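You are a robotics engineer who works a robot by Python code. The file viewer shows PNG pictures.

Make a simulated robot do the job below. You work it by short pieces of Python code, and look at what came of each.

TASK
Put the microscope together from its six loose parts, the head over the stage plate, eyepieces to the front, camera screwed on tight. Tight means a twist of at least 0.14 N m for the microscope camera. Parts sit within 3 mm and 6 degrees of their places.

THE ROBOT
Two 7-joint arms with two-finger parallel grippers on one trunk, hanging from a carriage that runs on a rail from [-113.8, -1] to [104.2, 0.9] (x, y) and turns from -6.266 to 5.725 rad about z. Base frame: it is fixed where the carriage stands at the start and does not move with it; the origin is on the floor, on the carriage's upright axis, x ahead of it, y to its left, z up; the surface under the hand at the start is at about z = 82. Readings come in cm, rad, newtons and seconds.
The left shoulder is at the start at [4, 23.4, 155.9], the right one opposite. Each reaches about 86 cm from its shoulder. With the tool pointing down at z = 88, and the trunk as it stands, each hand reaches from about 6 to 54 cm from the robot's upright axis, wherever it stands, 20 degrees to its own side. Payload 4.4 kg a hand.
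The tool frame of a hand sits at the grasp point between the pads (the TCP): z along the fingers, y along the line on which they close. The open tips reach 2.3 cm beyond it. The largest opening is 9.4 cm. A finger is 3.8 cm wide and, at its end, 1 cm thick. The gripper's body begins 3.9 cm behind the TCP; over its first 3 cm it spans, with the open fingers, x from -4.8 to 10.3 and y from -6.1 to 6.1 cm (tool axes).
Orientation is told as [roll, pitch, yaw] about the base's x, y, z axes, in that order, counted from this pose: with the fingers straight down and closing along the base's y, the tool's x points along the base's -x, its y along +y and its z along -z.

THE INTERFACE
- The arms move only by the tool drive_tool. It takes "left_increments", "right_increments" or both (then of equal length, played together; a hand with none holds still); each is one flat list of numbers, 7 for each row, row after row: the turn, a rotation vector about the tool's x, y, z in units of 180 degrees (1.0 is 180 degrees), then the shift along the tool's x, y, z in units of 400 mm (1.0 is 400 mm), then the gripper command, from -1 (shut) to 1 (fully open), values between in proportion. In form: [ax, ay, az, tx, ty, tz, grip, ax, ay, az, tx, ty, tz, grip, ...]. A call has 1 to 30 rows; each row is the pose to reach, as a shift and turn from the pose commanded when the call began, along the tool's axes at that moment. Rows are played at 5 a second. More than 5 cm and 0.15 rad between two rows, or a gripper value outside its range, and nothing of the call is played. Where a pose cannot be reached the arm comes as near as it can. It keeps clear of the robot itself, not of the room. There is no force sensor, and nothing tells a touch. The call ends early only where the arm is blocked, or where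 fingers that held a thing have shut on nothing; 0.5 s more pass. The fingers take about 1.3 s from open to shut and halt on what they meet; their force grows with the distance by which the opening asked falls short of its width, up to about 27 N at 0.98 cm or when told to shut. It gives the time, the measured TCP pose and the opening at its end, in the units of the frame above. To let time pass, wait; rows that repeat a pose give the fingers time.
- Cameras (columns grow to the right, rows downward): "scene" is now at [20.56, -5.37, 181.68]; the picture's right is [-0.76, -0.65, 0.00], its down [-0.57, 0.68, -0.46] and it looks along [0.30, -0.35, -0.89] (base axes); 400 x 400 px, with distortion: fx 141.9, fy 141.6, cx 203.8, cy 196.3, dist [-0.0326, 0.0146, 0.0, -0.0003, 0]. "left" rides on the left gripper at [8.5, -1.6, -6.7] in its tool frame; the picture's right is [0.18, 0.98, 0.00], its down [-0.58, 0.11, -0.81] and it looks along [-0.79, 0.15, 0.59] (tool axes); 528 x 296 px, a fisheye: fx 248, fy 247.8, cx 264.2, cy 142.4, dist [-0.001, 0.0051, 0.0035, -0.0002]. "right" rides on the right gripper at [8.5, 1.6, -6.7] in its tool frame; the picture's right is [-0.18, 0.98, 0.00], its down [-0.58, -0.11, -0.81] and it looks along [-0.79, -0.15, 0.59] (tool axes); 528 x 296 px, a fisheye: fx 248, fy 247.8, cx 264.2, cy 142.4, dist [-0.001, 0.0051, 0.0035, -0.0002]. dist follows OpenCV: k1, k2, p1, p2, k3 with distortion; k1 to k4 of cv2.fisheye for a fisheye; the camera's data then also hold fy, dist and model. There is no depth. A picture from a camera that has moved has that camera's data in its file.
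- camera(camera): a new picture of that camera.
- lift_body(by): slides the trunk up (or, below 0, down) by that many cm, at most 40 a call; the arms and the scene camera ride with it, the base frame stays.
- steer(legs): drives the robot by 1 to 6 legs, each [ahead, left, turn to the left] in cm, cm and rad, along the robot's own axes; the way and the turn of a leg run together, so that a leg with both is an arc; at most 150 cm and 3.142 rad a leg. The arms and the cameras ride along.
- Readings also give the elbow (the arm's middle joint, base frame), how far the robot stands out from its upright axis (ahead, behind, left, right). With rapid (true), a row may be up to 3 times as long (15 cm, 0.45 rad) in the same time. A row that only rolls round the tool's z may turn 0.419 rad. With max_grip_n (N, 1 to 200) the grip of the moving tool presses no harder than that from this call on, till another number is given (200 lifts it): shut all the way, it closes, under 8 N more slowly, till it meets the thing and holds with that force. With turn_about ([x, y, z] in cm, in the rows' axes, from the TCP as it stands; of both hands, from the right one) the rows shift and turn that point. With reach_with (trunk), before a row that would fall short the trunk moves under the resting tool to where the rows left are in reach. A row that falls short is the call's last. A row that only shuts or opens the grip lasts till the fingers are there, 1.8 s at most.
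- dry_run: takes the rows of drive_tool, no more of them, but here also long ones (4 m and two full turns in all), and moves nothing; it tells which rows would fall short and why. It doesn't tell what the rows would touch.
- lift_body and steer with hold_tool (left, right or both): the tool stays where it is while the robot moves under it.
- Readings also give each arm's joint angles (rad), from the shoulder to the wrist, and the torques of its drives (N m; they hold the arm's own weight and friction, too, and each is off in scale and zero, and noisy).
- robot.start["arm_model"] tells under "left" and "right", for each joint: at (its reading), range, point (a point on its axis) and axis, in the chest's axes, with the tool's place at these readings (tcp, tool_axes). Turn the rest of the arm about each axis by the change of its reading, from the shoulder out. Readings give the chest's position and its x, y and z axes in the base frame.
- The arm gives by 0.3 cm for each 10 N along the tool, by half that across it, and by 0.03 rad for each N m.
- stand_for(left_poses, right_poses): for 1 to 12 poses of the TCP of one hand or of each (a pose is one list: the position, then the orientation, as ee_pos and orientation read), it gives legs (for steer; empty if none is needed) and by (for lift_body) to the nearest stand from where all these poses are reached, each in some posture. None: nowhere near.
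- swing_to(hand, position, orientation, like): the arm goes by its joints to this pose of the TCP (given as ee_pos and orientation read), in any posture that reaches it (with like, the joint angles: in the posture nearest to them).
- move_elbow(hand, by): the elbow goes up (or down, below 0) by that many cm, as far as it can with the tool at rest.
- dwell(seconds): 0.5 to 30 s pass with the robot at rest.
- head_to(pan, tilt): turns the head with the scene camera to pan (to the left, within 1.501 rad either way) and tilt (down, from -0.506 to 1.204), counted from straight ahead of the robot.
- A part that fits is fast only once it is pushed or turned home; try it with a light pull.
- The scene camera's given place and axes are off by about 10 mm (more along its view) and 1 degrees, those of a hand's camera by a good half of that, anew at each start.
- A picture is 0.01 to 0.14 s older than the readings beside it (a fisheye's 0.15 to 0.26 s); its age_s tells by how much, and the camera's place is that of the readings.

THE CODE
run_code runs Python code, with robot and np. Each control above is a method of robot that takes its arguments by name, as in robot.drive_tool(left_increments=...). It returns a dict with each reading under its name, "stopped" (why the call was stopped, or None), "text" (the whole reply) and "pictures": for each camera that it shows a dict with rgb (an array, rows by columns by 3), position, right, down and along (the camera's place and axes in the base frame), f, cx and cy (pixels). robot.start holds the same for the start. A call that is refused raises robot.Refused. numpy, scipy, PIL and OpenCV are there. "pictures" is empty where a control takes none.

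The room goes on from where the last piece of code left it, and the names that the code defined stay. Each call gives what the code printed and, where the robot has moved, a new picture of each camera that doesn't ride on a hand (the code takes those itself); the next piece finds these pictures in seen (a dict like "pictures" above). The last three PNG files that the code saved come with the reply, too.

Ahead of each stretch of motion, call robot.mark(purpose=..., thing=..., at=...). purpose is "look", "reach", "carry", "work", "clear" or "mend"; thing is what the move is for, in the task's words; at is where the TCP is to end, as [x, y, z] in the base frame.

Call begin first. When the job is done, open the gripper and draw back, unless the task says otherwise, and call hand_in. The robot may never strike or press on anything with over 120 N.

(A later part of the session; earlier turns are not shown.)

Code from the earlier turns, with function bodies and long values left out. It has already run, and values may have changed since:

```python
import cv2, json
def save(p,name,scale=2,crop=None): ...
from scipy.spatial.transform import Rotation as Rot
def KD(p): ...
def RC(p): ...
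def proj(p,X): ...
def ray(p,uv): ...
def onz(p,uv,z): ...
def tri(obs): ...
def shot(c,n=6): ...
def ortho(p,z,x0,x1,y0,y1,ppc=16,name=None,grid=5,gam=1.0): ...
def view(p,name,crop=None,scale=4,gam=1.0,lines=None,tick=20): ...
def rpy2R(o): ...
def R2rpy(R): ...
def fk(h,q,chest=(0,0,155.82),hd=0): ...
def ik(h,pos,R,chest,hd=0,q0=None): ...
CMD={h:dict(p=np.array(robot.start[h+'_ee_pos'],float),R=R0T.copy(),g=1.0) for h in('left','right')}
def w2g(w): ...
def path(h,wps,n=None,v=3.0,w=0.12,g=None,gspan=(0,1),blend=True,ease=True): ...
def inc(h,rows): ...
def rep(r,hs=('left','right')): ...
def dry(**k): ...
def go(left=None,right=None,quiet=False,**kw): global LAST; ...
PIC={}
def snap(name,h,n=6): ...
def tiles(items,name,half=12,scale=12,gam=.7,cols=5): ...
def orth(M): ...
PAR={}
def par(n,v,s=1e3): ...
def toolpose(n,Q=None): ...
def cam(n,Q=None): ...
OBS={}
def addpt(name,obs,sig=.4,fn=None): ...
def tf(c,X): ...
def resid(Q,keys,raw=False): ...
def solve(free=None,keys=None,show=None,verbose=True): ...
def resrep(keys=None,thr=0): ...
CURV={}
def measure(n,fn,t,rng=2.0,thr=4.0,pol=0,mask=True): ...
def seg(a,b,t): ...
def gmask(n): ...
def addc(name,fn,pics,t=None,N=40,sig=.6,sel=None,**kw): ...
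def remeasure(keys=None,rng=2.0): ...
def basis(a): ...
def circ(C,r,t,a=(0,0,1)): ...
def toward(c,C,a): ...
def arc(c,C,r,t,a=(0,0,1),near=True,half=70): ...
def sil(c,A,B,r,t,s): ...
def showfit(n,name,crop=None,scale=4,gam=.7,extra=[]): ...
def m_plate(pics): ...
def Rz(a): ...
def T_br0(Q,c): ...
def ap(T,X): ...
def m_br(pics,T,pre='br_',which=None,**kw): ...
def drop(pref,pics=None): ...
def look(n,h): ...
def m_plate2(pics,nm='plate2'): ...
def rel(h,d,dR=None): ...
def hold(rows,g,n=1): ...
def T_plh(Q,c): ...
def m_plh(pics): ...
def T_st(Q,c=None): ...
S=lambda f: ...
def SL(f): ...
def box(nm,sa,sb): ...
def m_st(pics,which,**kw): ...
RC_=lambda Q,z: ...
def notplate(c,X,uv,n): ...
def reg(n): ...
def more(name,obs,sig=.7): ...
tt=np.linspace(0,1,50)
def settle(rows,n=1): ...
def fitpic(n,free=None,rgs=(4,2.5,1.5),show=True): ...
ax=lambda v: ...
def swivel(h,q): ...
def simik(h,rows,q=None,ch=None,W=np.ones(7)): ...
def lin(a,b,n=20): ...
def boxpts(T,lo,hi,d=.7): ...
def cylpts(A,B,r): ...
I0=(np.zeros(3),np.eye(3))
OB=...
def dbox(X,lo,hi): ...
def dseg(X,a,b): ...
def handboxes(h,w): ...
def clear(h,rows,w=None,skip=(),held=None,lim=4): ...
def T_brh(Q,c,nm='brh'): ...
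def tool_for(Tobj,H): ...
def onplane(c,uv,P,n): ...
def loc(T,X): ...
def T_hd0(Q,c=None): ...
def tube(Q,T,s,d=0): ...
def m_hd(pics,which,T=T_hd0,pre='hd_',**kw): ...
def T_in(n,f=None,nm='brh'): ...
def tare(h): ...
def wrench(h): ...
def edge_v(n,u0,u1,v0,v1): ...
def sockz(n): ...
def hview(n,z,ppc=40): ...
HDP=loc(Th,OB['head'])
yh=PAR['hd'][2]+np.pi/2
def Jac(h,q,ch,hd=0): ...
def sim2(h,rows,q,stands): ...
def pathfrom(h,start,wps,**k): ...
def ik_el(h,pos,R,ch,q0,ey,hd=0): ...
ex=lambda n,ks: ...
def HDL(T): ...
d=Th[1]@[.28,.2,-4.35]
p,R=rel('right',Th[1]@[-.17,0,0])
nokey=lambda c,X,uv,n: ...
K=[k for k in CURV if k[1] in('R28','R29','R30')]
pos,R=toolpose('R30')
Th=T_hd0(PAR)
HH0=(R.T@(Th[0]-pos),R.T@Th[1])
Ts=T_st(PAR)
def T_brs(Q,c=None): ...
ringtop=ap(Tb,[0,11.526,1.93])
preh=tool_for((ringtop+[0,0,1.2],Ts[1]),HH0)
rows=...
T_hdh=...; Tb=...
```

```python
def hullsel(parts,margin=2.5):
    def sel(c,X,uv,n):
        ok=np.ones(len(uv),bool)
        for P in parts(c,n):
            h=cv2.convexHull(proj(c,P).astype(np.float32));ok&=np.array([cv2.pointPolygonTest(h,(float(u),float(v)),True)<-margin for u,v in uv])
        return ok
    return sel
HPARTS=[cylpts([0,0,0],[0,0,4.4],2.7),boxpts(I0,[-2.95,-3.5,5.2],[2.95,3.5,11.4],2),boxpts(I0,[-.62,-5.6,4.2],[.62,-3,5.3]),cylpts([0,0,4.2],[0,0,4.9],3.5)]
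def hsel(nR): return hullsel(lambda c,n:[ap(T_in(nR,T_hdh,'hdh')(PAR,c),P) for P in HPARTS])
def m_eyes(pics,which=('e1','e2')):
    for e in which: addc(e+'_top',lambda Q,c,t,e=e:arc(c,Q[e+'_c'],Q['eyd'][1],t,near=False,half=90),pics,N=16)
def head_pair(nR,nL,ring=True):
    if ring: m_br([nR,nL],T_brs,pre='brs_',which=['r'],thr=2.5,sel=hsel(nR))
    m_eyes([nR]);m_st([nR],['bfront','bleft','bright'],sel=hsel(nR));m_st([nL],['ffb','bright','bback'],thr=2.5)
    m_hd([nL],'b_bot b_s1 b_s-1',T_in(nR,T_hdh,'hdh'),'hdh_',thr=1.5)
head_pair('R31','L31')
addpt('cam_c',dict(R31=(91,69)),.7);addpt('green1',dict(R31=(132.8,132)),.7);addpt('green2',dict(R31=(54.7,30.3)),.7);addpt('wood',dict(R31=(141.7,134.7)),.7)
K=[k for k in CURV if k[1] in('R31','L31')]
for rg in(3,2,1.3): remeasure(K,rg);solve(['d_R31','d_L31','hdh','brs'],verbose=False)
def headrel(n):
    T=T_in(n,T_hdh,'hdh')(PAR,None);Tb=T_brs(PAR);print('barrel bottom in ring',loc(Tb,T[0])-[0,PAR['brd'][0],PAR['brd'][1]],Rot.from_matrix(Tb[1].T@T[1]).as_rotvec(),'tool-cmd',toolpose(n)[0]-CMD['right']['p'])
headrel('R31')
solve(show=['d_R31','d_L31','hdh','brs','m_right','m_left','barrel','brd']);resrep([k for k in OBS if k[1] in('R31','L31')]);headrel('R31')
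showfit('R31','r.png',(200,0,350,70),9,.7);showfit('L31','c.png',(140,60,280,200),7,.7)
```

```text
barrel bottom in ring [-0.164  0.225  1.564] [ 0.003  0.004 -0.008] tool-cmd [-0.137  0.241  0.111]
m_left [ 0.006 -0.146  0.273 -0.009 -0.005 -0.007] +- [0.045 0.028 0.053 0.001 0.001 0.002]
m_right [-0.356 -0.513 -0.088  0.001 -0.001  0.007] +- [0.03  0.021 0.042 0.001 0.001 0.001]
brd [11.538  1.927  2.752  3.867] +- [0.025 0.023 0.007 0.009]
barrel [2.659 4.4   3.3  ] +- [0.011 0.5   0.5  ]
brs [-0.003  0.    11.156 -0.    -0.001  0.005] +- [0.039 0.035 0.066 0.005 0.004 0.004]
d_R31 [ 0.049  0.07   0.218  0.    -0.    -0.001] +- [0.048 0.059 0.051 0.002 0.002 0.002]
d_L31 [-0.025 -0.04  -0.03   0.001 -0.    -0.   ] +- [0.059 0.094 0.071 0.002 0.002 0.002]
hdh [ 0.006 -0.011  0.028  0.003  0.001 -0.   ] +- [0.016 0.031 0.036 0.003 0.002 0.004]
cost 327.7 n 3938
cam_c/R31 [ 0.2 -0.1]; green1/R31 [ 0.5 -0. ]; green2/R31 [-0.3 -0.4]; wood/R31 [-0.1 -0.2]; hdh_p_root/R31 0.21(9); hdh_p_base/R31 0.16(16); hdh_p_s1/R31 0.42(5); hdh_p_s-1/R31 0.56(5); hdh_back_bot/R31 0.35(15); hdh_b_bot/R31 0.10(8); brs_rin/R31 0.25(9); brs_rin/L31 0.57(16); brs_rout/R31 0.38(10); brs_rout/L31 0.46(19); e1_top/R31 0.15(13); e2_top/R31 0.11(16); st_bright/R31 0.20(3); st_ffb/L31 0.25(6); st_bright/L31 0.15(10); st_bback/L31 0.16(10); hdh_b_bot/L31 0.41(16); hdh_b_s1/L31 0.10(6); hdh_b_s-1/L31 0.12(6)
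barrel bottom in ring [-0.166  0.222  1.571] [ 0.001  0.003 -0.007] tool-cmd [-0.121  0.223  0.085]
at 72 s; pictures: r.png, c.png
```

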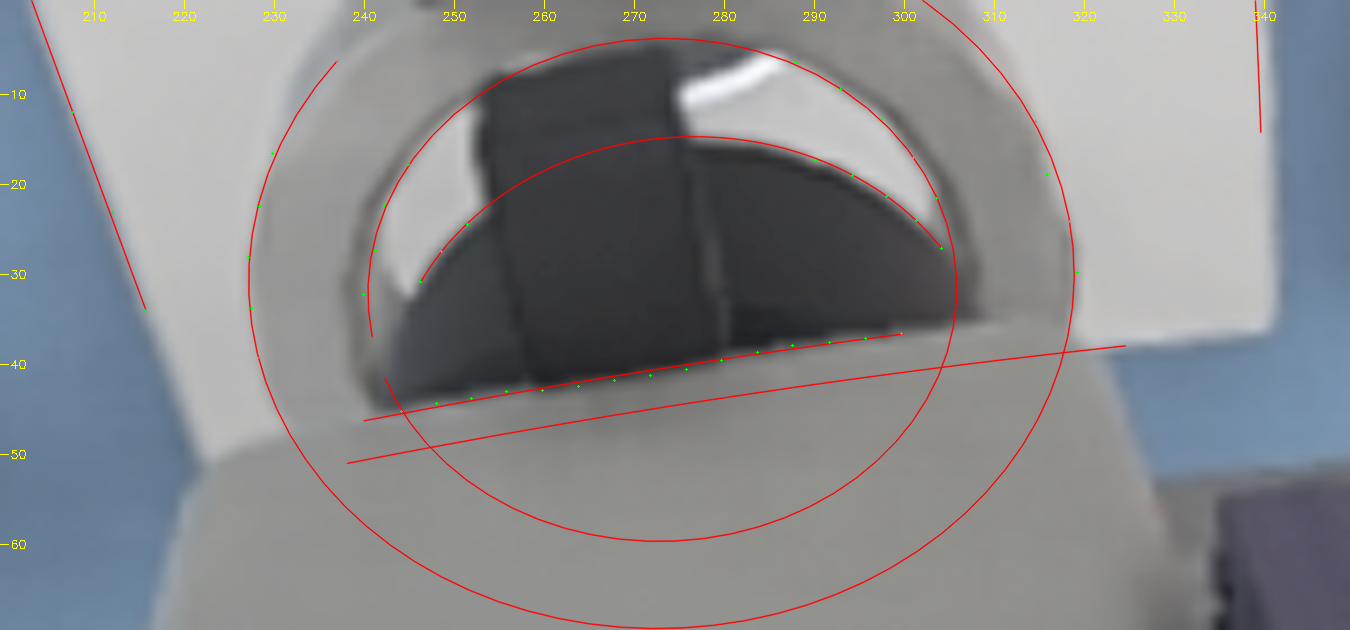

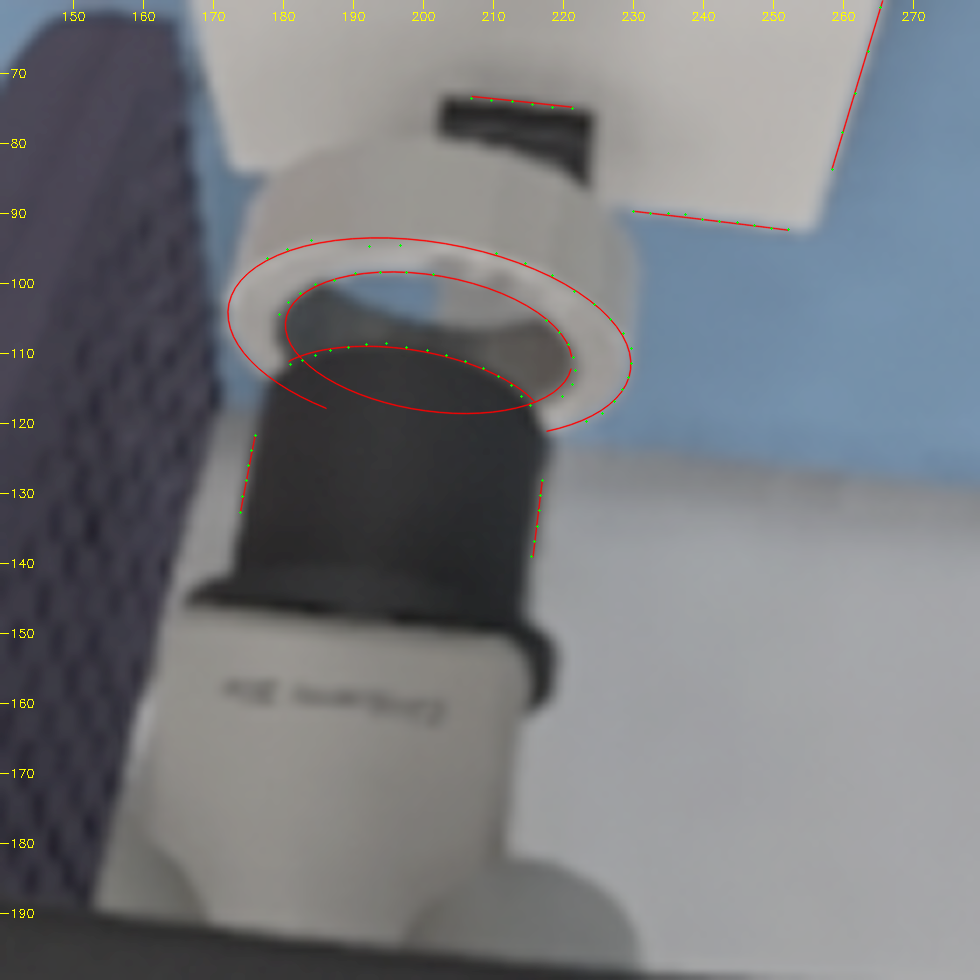

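```python
tare('right')
p,R=rel('right',[.15,-.19,0],[0,-.002,.006])
r=go(right=settle(path('right',[(p+[0,0,-.7],R),(p+[0,0,-2.15],R)],v=.8)));w=wrench('right')
look('R32','right');look('L32','left');head_pair('R32','L32')
def pairfit(nR,nL,free=[]):
    K=[k for k in CURV if k[1] in(nR,nL)]
    for rg in(3,2,1.3): remeasure(K,rg);solve(['d_'+nR,'d_'+nL]+free,verbose=False)
    resrep([k for k in K if k in OBS])
pairfit('R32','L32');headrel('R32')
showfit('R32','r.png',(200,0,350,70),9,.7);showfit('L32','c.png',(140,60,280,200),6,.7)
```

```text
t 72.9 stopped None chest [15.36, 0.14, 155.96]
right [30.46, -10.48, 106.83] [-0.003, 0.001, 1.579] w 5.76 err [0.03 0.14 0.08] elbow [5.47, -31.69, 122.05] 
   q [-0.452, 0.283, -0.668, 2.222, -0.077, -1.696, -0.874] tau [-1.05, -1.4, -0.02, 9.2, 0.08, 0.4, 0.05]
  on tool: F [ 0.2  1.5 -0.2] M [-0.17  0.09 -0.08]
R32 pose [ 30.438 -10.3   106.681] [-0.002 -0.001  1.579] vs cmd [ 0.01  0.32 -0.07] [ 0.001 -0.    -0.   ] vs read [-0.02  0.18 -0.15]
L32 pose [ 35.579  11.067 108.136] [-0.001 -0.26  -1.569] vs cmd [0.01 0.05 0.12] [-0.     0.     0.001] vs read [-0.    0.08  0.26]
brs_rout/R32 0.43(7); brs_rout/L32 0.62(10); e1_top/R32 0.16(12); e2_top/R32 0.11(16); st_bleft/R32 1.02(2); st_bright/R32 0.16(4); st_ffb/L32 0.08(6); st_bright/L32 0.12(10); st_bback/L32 0.23(10); hdh_b_bot/L32 0.27(8); hdh_b_s1/L32 0.31(4); hdh_b_s-1/L32 0.19(5)
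barrel bottom in ring [ 0.098  0.046 -0.562] [ 0.005 -0.     0.001] tool-cmd [-0.024  0.193  0.092]
at 73 s; pictures: scene, r.png, c.png
```

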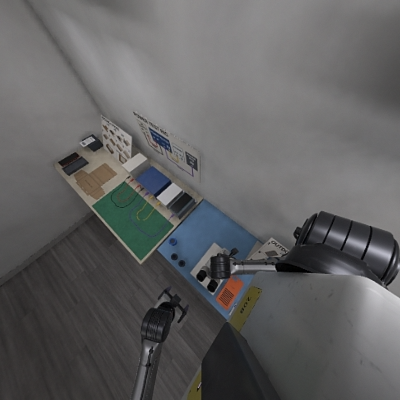

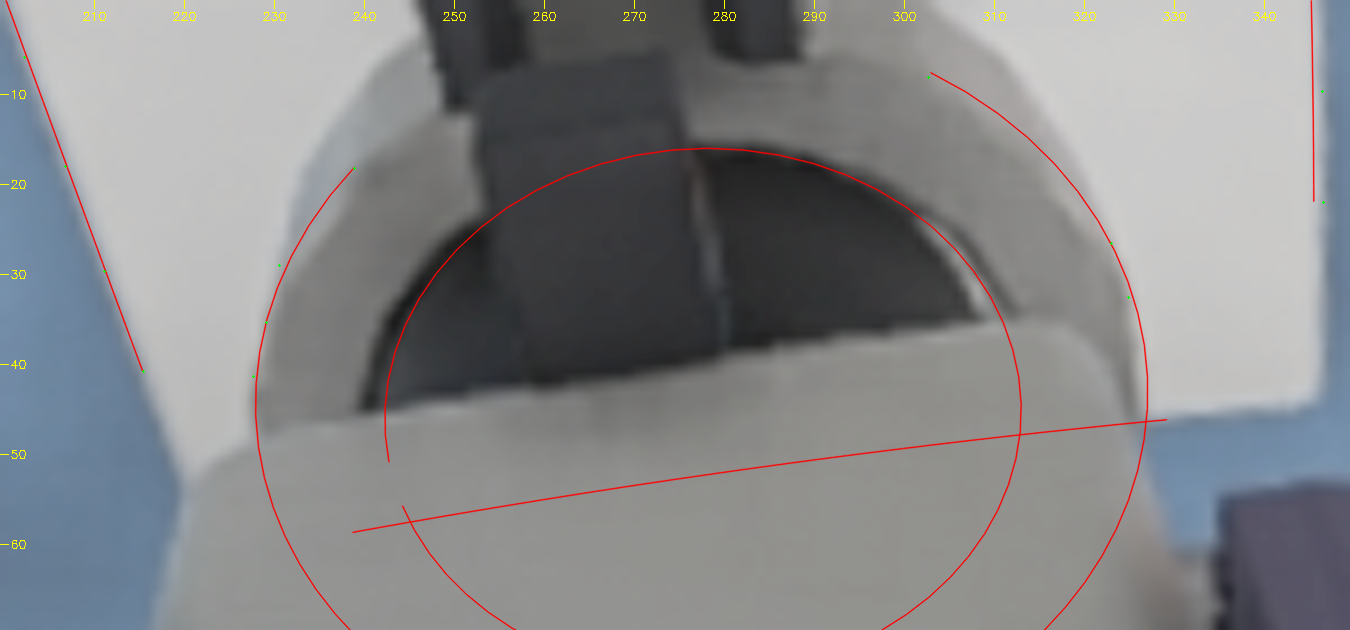

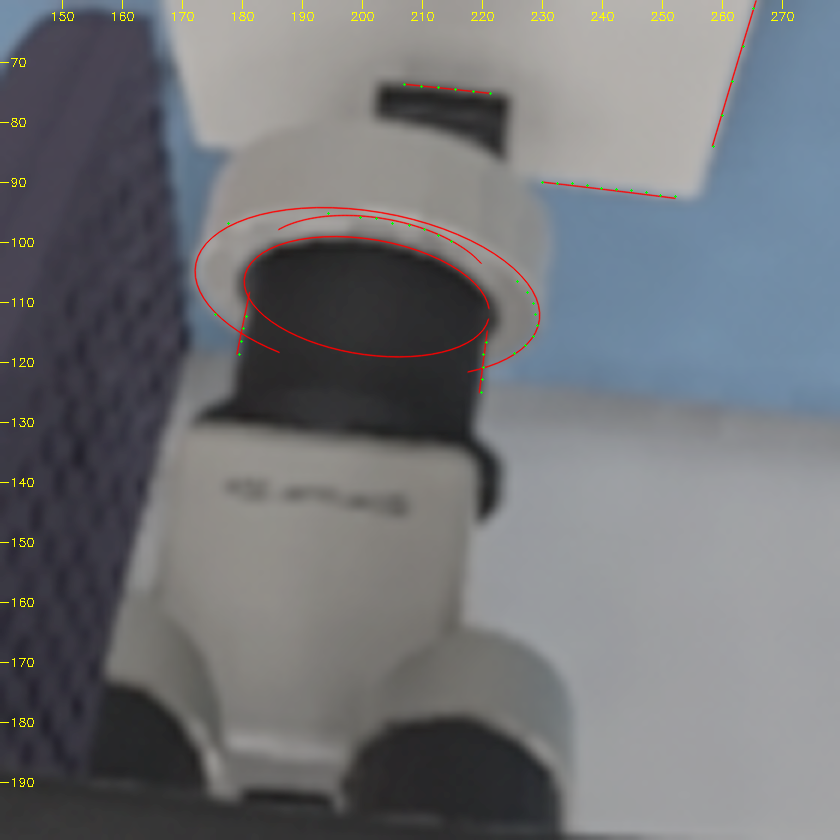

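```python
drop('hdh_b_bot',['L32']);drop('st_bleft')
r=go(right=settle(path('right',[rel('right',[-.04,0,-2.15])],v=1.0)));w=wrench('right')
look('R33','right');look('L33','left')
view(PIC['R33'],'r.png',(220,0,330,60),12,.6,tick=10);view(PIC['L33'],'c.png',(140,60,280,200),6,.7)
```

```text
t 74.0 stopped None chest [15.36, 0.15, 155.96]
right [30.53, -10.54, 104.62] [-0.002, -0.004, 1.58] w 5.76 err [0.14 0.08 0.02] elbow [5.86, -32.31, 122.02] 
   q [-0.452, 0.288, -0.663, 2.159, -0.066, -1.628, -0.871] tau [-0.46, -1.12, 0.73, 9.71, -0.19, 0.18, 0.07]
  on tool: F [-0.8  3.  -2.4] M [-0.1  -0.06 -0.05]
R33 pose [ 30.305 -10.357 104.548] [-0.001 -0.004  1.58 ] vs cmd [-0.08  0.26 -0.05] [0.004 0.001 0.001] vs read [-0.22  0.18 -0.07]
L33 pose [ 35.58   11.087 108.135] [-0.    -0.26  -1.569] vs cmd [0.01 0.07 0.12] [0.    0.    0.001] vs read [0.   0.08 0.25]
at 74 s; pictures: scene, r.png, c.png
```

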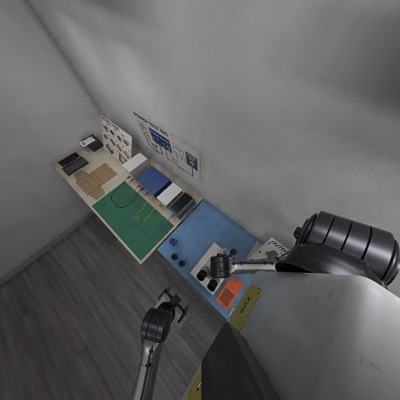

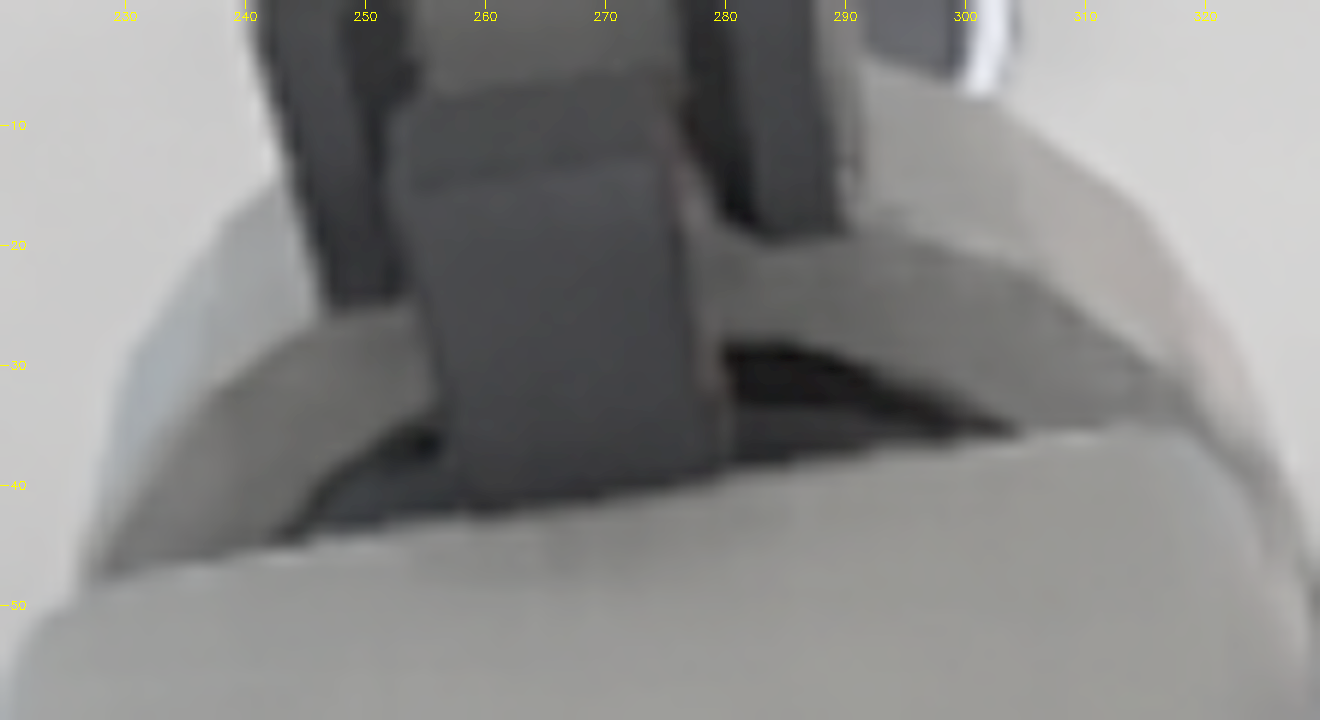

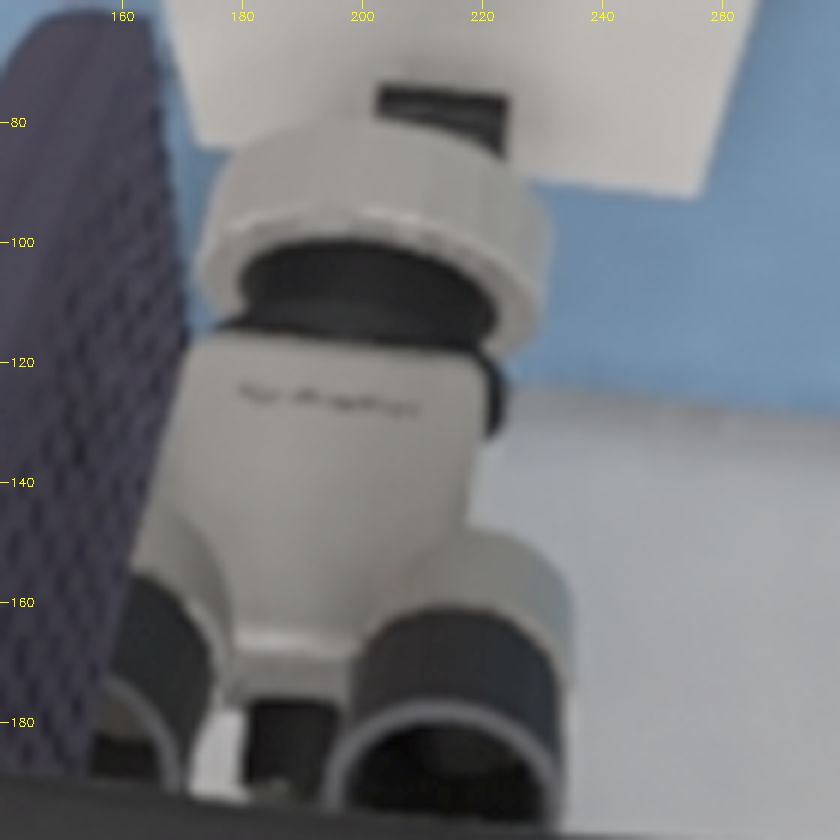

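```python
r=go(right=settle(path('right',[rel('right',[-.02,0,-1.75])],v=.6)));w=wrench('right')
look('R34','right');look('L34','left')
view(PIC['R34'],'r.png',(220,0,330,60),12,.6,tick=10);view(PIC['L34'],'c.png',(140,60,280,200),6,.7)
```

```text
t 75.3 stopped None chest [15.37, 0.13, 155.99]
right [30.43, -10.56, 103.13] [-0.002, 0.004, 1.579] w 5.76 err [0.06 0.06 0.28] elbow [5.85, -32.14, 121.7] 
   q [-0.449, 0.286, -0.668, 2.112, -0.072, -1.59, -0.864] tau [-1.56, -1.02, 0.3, 5.42, -0.15, 0.43, 0.15]
  on tool: F [-1.6 -0.7 11.5] M [ 0.27 -0.03  0.03]
R34 pose [ 30.344 -10.449 103.196] [-0.001  0.002  1.579] vs cmd [-0.02  0.17  0.34] [-0.002  0.001 -0.   ] vs read [-0.09  0.11  0.07]
L34 pose [ 35.6    11.057 108.116] [-0.    -0.26  -1.569] vs cmd [0.03 0.04 0.1 ] [-0.     0.     0.001] vs read [-0.    0.08  0.26]
at 75 s; pictures: scene, r.png, c.png
```

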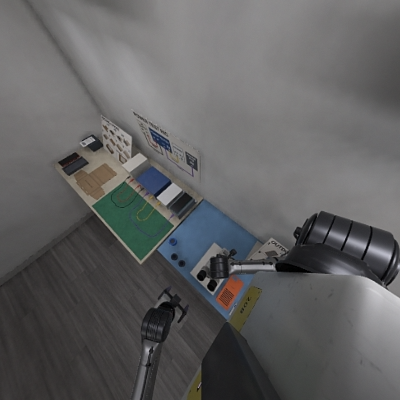

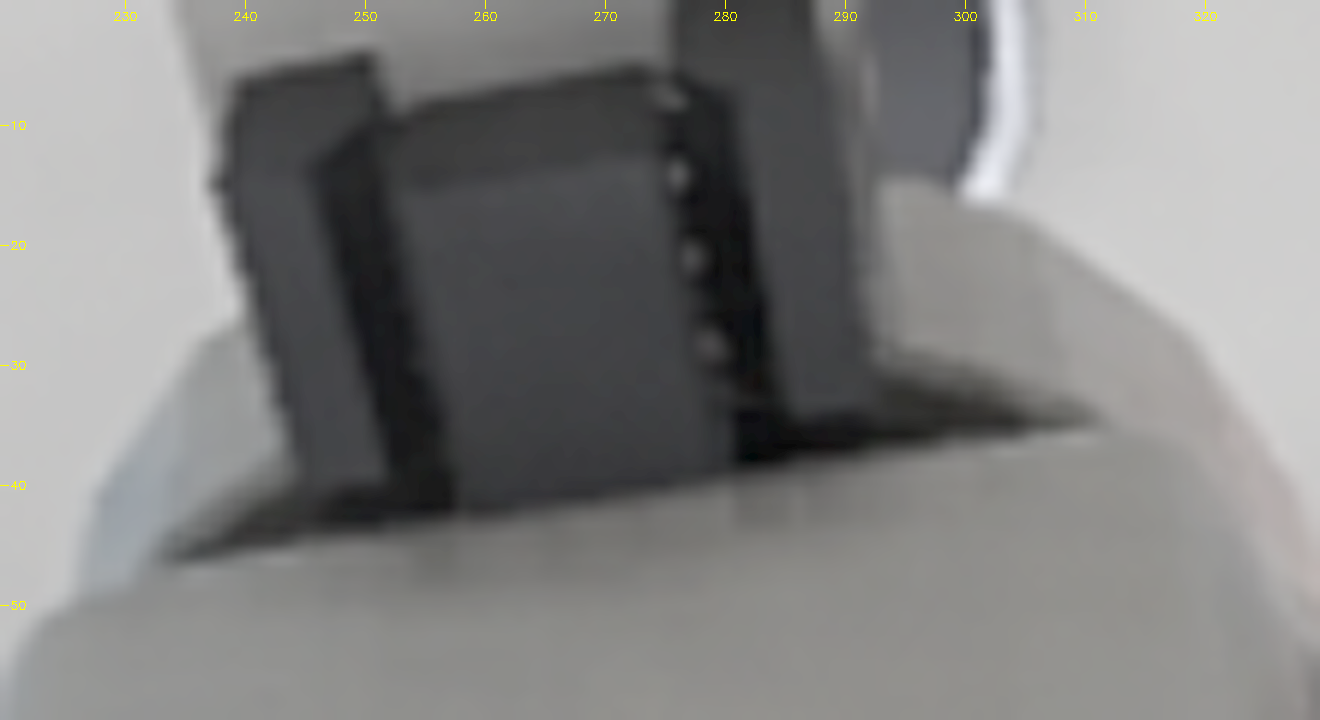

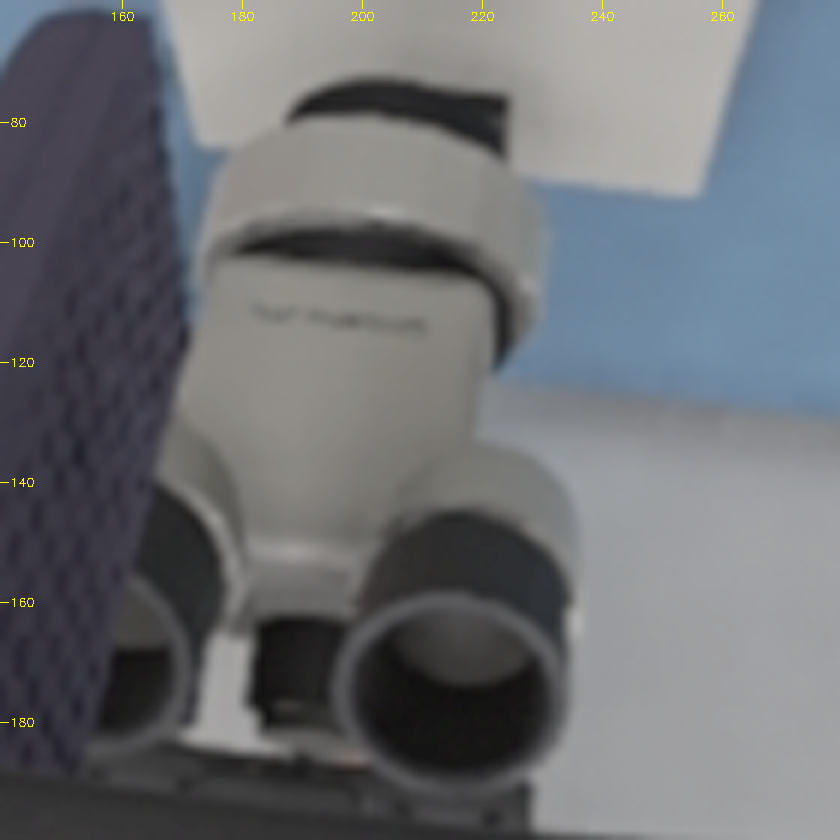

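```python
robot.mark(purpose='work',thing='microscope head',at=[30.35,-10.45,103.15])
r=go(right=settle(path('right',[rel('right',[0,0,-.3])],n=2,ease=False)));w=wrench('right');look('L35','left')
def shift(n1,n2,crop):
    a,b=[cv2.cvtColor(PIC[n]['rgb'],cv2.COLOR_RGB2GRAY)[crop[1]:crop[3],crop[0]:crop[2]].astype(np.float32) for n in(n1,n2)]
    return cv2.findTransformECC(a,b,np.eye(2,3,dtype=np.float32),cv2.MOTION_TRANSLATION)[1][:,2]
print('tube',shift('L34','L35',(195,135,240,192)),'ring',shift('L34','L35',(175,76,235,96)),'base',shift('L34','L35',(235,60,275,100)))
robot.mark(purpose='clear',thing='microscope head',at=[30.3,-13.5,113])
p,R=rel('right',[0,0,.5]);g=w2g(7.2)
r=go(right=[(p,R,-1.),(p,R,g)],quiet=True)
rows=settle(path('right',[(p+[0,-.6,5],R),([30.3,-13.5,113],R)],v=2.2,g=1.,gspan=(.3,1)))
OB['head']=ap((ringtop-[0,0,4.2],Ts[1]),HDP)
if clear('right',rows)>.2 and 'every row' in dry(right=rows)['text']:
    r=go(right=rows);look('R36','right');look('L36','left')
    view(PIC['R36'],'r.png',None,2,.7);view(PIC['L36'],'c.png',(140,60,280,200),6,.7)
```

```text
t 76.0 stopped None chest [15.37, 0.13, 155.98]
right [30.43, -10.52, 103.1] [-0.002, 0.004, 1.579] w 5.8 err [0.06 0.1  0.55] elbow [5.71, -32.09, 122.06] 
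   q [-0.447, 0.286, -0.668, 2.11, -0.072, -1.59, -0.864] tau [-1.63, -0.17, 0.64, 3.54, -0.21, 0.55, 0.13]
  on tool: F [-2.6 -0.5 17.8] M [ 0.23 -0.05  0.  ]
L35 pose [ 35.59   11.046 108.109] [-0.    -0.26  -1.569] vs cmd [0.02 0.03 0.09] [-0.     0.     0.001] vs read [0.   0.08 0.26]
tube [ 0.318 -0.083] ring [0.154 0.034] base [0.255 0.226]
9 rows; near: {('head', 'f+'): (0.6, 0), ('head', 'f-'): (0.6, 0), ('head', 'body'): (0.7, 0), ('head', 'box'): (2.3, 0), ('br', 'f+'): (3.8, 0), ('br', 'f-'): (3.8, 0), ('wall', 'elbow'): (3.0, 7)} 
 q end [-0.46  0.33 -0.62  2.43 -0.02 -1.87 -0.89] margin [0.69 0.69 1.9  0.08 2.8  0.14 2.11] elbow [  6. -34. 123.]
every row is in reach
t 78.8 stopped None chest [15.37, 0.14, 155.97]
right [30.15, -13.58, 112.88] [-0.006, -0.001, 1.581] w 9.4 err [-0.15 -0.08 -0.12] elbow [5.38, -34.04, 122.95] 
   q [-0.475, 0.337, -0.621, 2.436, -0.03, -1.857, -0.894] tau [-1.91, 0.48, 0.63, 5.91, -0.12, 0.07, 0.08]
R36 pose [ 30.104 -13.231 112.865] [-0.005 -0.003  1.582] vs cmd [-0.2   0.27 -0.14] [ 0.004 -0.003  0.003] vs read [-0.05  0.35 -0.02]
L36 pose [ 35.601  11.066 108.138] [-0.    -0.26  -1.569] vs cmd [0.03 0.05 0.12] [-0.     0.     0.001] vs read [-0.01  0.08  0.26]
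at 79 s; pictures: scene, r.png, c.png
```

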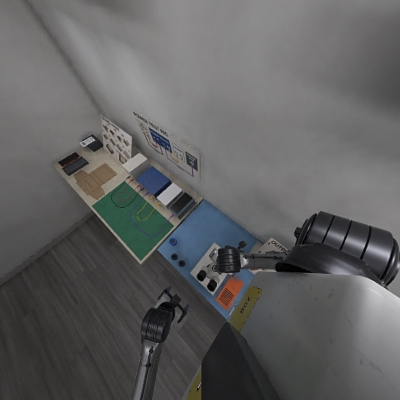

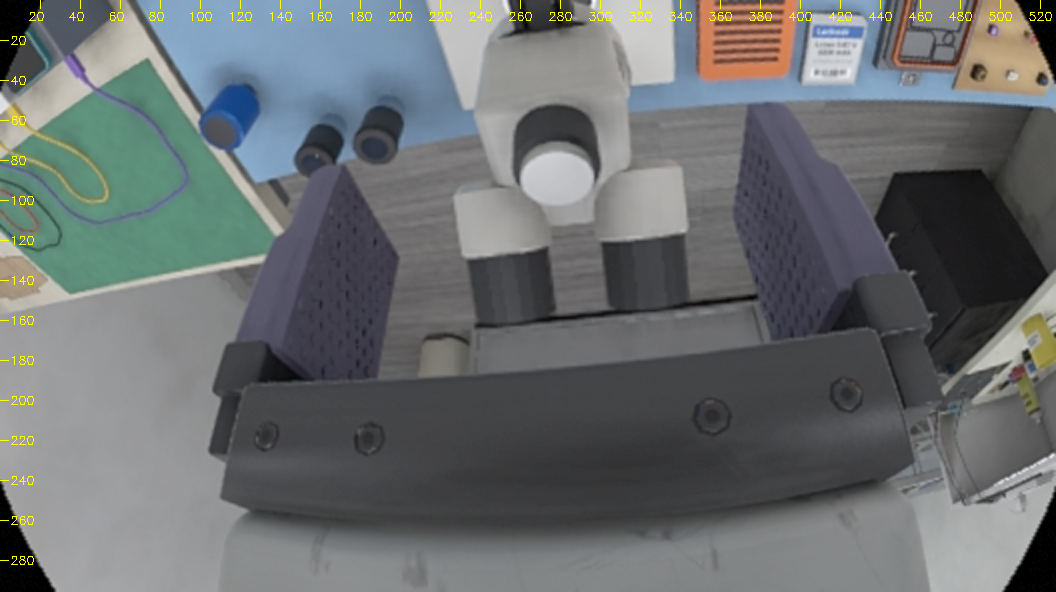

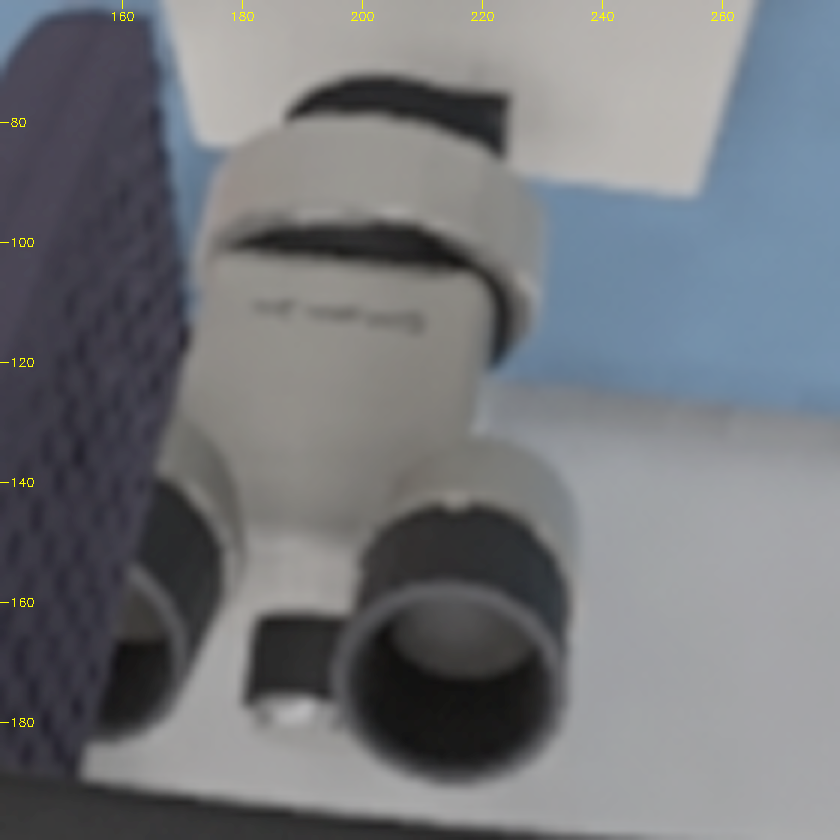

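```python
par('hds',[*(ringtop-[0,0,4.25]),-.005,0,.008],[.12,.12,.15,.015,.008,.02])
def T_hds(Q,c=None): return Q['hds'][:3],Rot.from_rotvec(Q['hds'][3:]).as_matrix()
def m_R(n,which='tA_outn tB_outn tA_s1 tA_s-1 tB_s1 tB_s-1 p_root p_base p_s1 p_s-1 p_topf back_bot'): m_hd([n],which,T_hds,'hds_',thr=2)
m_R('R36');m_eyes(['R36']);m_st(['R36'],['bright'],sel=lambda c,X,uv,n:uv[:,1]<48)
addpt('cam_c',dict(R36=(111,66.3)),.8);addpt('green2',dict(R36=(73.7,28.5)),.8)
m_hd(['L36'],'tB_out tB_in tB_outn tB_s1 tB_s-1 tA_in p_base',T_hds,'hds_',thr=2);m_hd(['L36'],'b_bot',T_hds,'hds_',sel=lambda c,X,uv,n:uv[:,0]<203);m_st(['L36'],['bright','bback'])
m_eyes(['L36']);pairfit('R36','L36',['hds'])
par('eyb',[1.5,2.2,1.75,5.1],.4)
def EYL(T):
    D={};A=lambda Q,c:T(Q,c)[1][:,2];P=lambda Q,c,z:ap(T(Q,c),[0,0,z]);H=lambda Q:Q['e2_c'][2]-Q['zt'][0]
    D['bar_bot']=lambda Q,c,t:arc(c,P(Q,c,0),Q['eyb'][0],t,A(Q,c),half=70)
    D['body_bot']=lambda Q,c,t:arc(c,P(Q,c,Q['eyb'][1]),Q['eyb'][2],t,A(Q,c),half=70)
    D['top_far']=lambda Q,c,t:arc(c,P(Q,c,H(Q)),Q['eyd'][1],t,A(Q,c),near=False,half=80)
    D['lens']=lambda Q,c,t:circ(P(Q,c,H(Q)),Q['eyd'][0],t,A(Q,c))
    for k in(1,-1):
        D['body_s%d'%k]=lambda Q,c,t,k=k:sil(c,P(Q,c,2.6),P(Q,c,4.5),Q['eyb'][2],t,k)
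        D['bar_s%d'%k]=lambda Q,c,t,k=k:sil(c,P(Q,c,.4),P(Q,c,1.3),Q['eyb'][0],t,k)
    return D
def m_ey(pics,which,T,pre,**kw):
    D=EYL(T)
    for k in which.split(): addc(pre+k,D[k],pics,N=6 if '_s' in k else 16,**kw)
T_e=lambda e:(lambda Q,c=None:(np.array([*Q[e+'_c'][:2],Q['zt'][0]]),np.eye(3)))
m_ey(['R3','R4','R5','R6'],'bar_bot body_bot body_s1 body_s-1 bar_s1 bar_s-1',T_e('e2'),'e2m_',thr=1.5)
K=[k for k in CURV if k[0].startswith('e2m_')]
for rg in(4,2.5,1.5): remeasure(K,rg);solve(['eyb'],verbose=False)
solve(show=['hds','eyb','tubr','tube','e1_c','e2_c','cam_c','zt','d_R36','d_L36','m_left','m_right']);resrep([k for k in OBS if k in K or k[1] in('R36','L36')])
showfit('R3','a.png',(400,0,528,175),6,.6);showfit('L36','c.png',(140,60,280,200),7,.6);showfit('R36','b.png',(210,0,360,180),5,.7)
```

```text
hds_tA_outn/R36 1.03(6); hds_tB_outn/R36 0.62(4); hds_tA_s1/R36 0.24(6); hds_tA_s-1/R36 0.22(6); hds_tB_s1/R36 0.17(6); hds_tB_s-1/R36 0.16(6); hds_p_root/R36 0.19(14); hds_p_base/R36 0.09(16); hds_p_s1/R36 0.07(6); hds_p_s-1/R36 0.18(6); hds_p_topf/R36 0.11(16); hds_back_bot/R36 0.22(16); e1_top/R36 0.14(16); e2_top/R36 0.08(6); st_bright/R36 0.14(4); hds_tB_out/L36 0.34(15); hds_tB_in/L36 0.72(8); hds_tB_outn/L36 0.08(13); hds_tB_s1/L36 0.21(4); hds_tB_s-1/L36 0.18(6); hds_tA_in/L36 0.95(3); hds_p_base/L36 0.22(10); hds_b_bot/L36 0.26(6); st_bright/L36 0.10(10); st_bback/L36 0.11(10); e1_top/L36 0.18(16); e2_top/L36 0.31(16)
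m_left [ 0.018 -0.137  0.257 -0.009 -0.005 -0.007] +- [0.043 0.027 0.052 0.001 0.001 0.001]
m_right [-0.354 -0.508 -0.089  0.001 -0.001  0.008] +- [0.028 0.02  0.04  0.001 0.001 0.001]
e1_c [46.233  0.114 87.86 ] +- [0.038 0.039 0.049]
e2_c [52.397  0.447 87.85 ] +- [0.04  0.041 0.045]
cam_c [59.853 -5.349 87.324] +- [0.081 0.058 0.086]
zt [81.965] +- [0.043]
tube [ 3.096  5.817 14.17   0.793] +- [0.008 0.026 0.028 0.005]
tubr [1.893 1.615 2.6  ] +- [0.006 0.02  0.5  ]
d_R36 [ 0.02   0.019 -0.136 -0.001 -0.002 -0.   ] +- [0.053 0.066 0.058 0.002 0.002 0.002]
d_L36 [ 0.047  0.072  0.097  0.     0.002 -0.001] +- [0.054 0.066 0.061 0.002 0.002 0.002]
hds [30.259 -8.383 92.789 -0.017  0.004  0.011] +- [0.062 0.052 0.055 0.003 0.004 0.003]
eyb [1.492 2.275 1.841 5.1  ] +- [0.008 0.016 0.009 0.4  ]
cost 376.8 n 4489
cam_c/R36 [-1.2 -1. ]; green2/R36 [-0.3 -0.2]; hds_tA_outn/R36 0.89(6); hds_tB_outn/R36 0.51(4); hds_tA_s1/R36 0.22(6); hds_tA_s-1/R36 0.19(6); hds_tB_s1/R36 0.16(6); hds_tB_s-1/R36 0.17(6); hds_p_root/R36 0.15(14); hds_p_base/R36 0.09(16); hds_p_s1/R36 0.07(6); hds_p_s-1/R36 0.18(6); hds_p_topf/R36 0.11(16); hds_back_bot/R36 0.22(16); e1_top/R36 0.12(16); e2_top/R36 0.09(6); st_bright/R36 0.16(4); hds_tB_out/L36 0.36(15); hds_tB_in/L36 0.24(8); hds_tB_outn/L36 0.07(13); hds_tB_s1/L36 0.21(4); hds_tB_s-1/L36 0.14(6); hds_tA_in/L36 0.25(3); hds_p_base/L36 0.18(10); hds_b_bot/L36 0.24(6); st_bright/L36 0.07(10); st_bback/L36 0.11(10); e1_top/L36 0.14(16); e2_top/L36 0.29(16); e2m_bar_bot/R3 0.19(9); e2m_bar_bot/R4 0.26(15); e2m_bar_bot/R5 0.64(8); e2m_bar_bot/R6 1.23(10); e2m_body_bot/R3 0.08(16); e2m_body_bot/R4 0.12(16); e2m_body_bot/R5 0.55(3); e2m_body_bot/R6 0.30(15); e2m_body_s1/R3 0.04(4); e2m_body_s1/R4 0.24(6); e2m_body_s-1/R3 0.13(6); e2m_body_s-1/R6 0.06(6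); e2m_bar_s1/R3 0.14(6); e2m_bar_s1/R4 0.27(6); e2m_bar_s1/R6 0.17(6); e2m_bar_s-1/R3 0.71(3); e2m_bar_s-1/R4 0.20(5); e2m_bar_s-1/R5 0.04(2); e2m_bar_s-1/R6 0.19(6)
at 79 s; pictures: a.png, c.png, b.png
```

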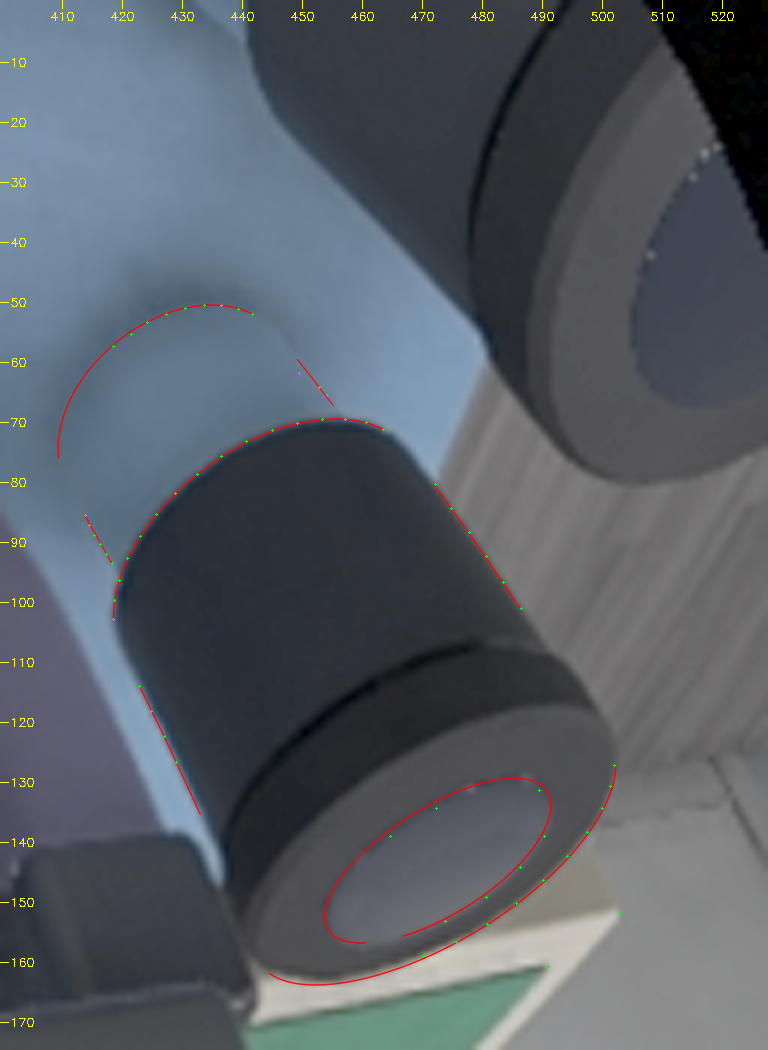

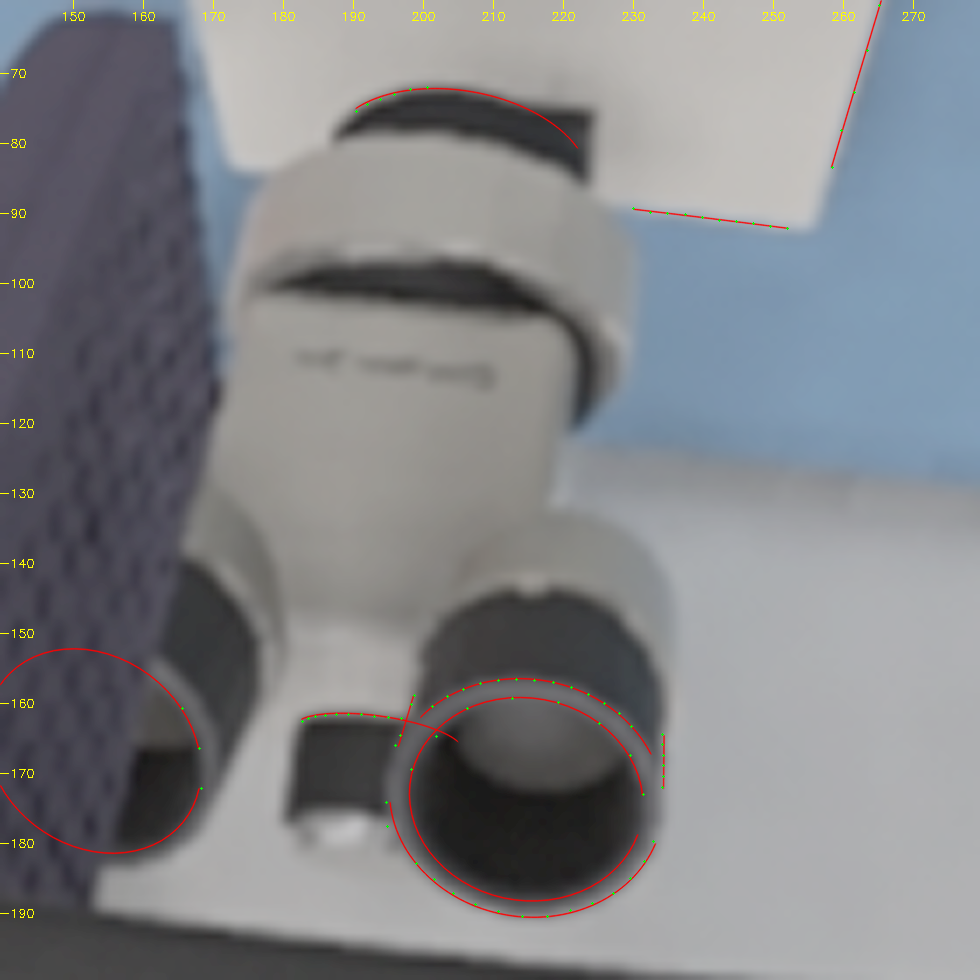

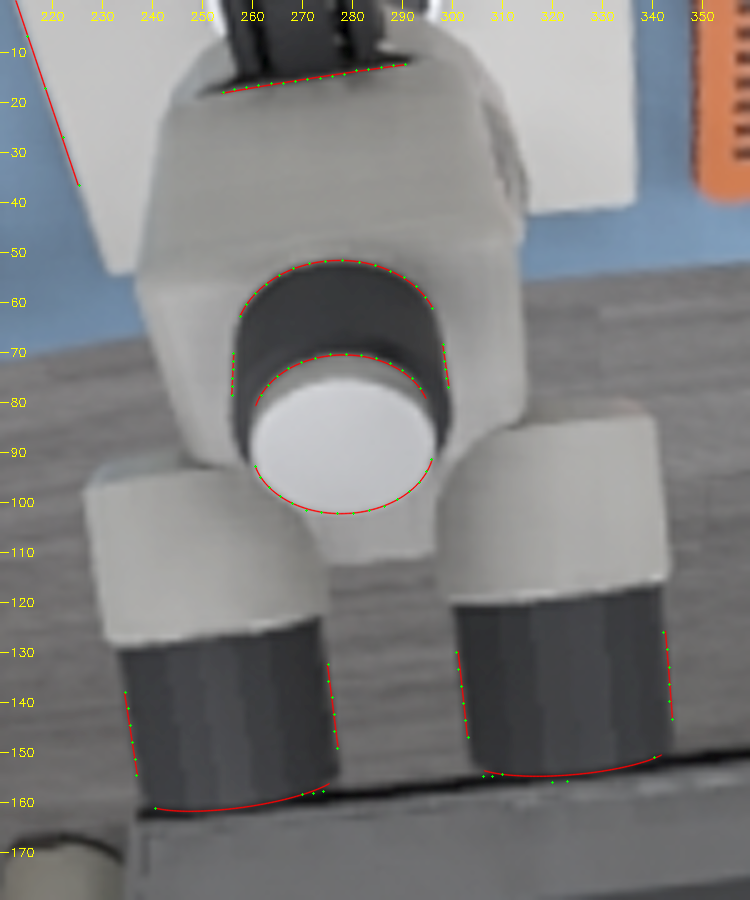

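```python
drop('hds_tA_outn',['R36']);drop('hds_tB_outn',['R36']);del OBS[('cam_c','R36')]
OB['head']=ap(T_hds(PAR),HDP)
Ge=np.r_[PAR['e1_c'][:2],PAR['zt'][0]+5.2]
rows=settle(path('left',[([45,3.5,99],[0,-.05,-.75]),(Ge+[0,0,4.3],[0,0,-.5])],v=2.6,g=w2g(5.6),gspan=(.1,.8)),2)
if clear('left',rows)>.8 and 'every row' in dry(left=rows)['text']:
    robot.mark(purpose='reach',thing='first eyepiece',at=Ge.tolist())
    r=go(left=rows);look('L40','left')
    m_ey(['L40'],'top_far body_bot body_s1 body_s-1 lens',T_e('e1'),'e1m_',thr=2);m_ey(['L40'],'top_far body_s1 body_s-1',T_e('e2'),'e2m_',thr=2);fitpic('L40')
    print('tool-target',toolpose('L40')[0]-Ge,'tool-cmd',toolpose('L40')[0]-CMD['left']['p']);showfit('L40','l.png',None,3,.7)
```

```text
17 rows; near: {('head', 'body'): (3.7, 6), ('e1', 'f-'): (1.6, 16), ('e1', 'f+'): (1.5, 14), ('e2', 'f+'): (1.9, 16)} 
 q end [ 0.02 -0.05 -0.68  1.27 -0.03 -1.32  0.18] margin [1.03 0.35 1.71 0.3  2.46 0.49 2.44] elbow [ 22.  20. 119.]
every row is in reach
t 82.3 stopped None chest [15.38, 0.13, 155.97]
left [46.44, 0.23, 91.46] [0.001, 0.003, -0.495] w 5.64 err [ 0.21  0.12 -0.  ] elbow [22.82, 19.89, 118.49] 
   q [0.019, -0.049, -0.679, 1.278, -0.028, -1.325, 0.19] tau [7.41, -6.75, -0.07, 8.81, -0.05, -0.07, -0.08]
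L40 pose [46.44   0.247 91.679] [ 0.002 -0.001 -0.498] vs cmd [0.21 0.13 0.21] [ 0.001 -0.001  0.002] vs read [0.   0.02 0.22]
d_L40 [-0.162  0.069 -0.238  0.    -0.001 -0.001] +- [0.019 0.014 0.023 0.002 0.002 0.002]
cost 9.9 n 75
e1m_top_far/L40 0.35(15); e1m_body_bot/L40 0.08(16); e1m_body_s1/L40 0.20(6); e1m_body_s-1/L40 0.11(6); e1m_lens/L40 0.93(8); e2m_top_far/L40 0.12(12); e2m_body_s1/L40 0.16(6)
tool-target [0.046 0.202 4.276] tool-cmd [ 0.046  0.202 -0.024]
at 82 s; pictures: scene, l.png
```

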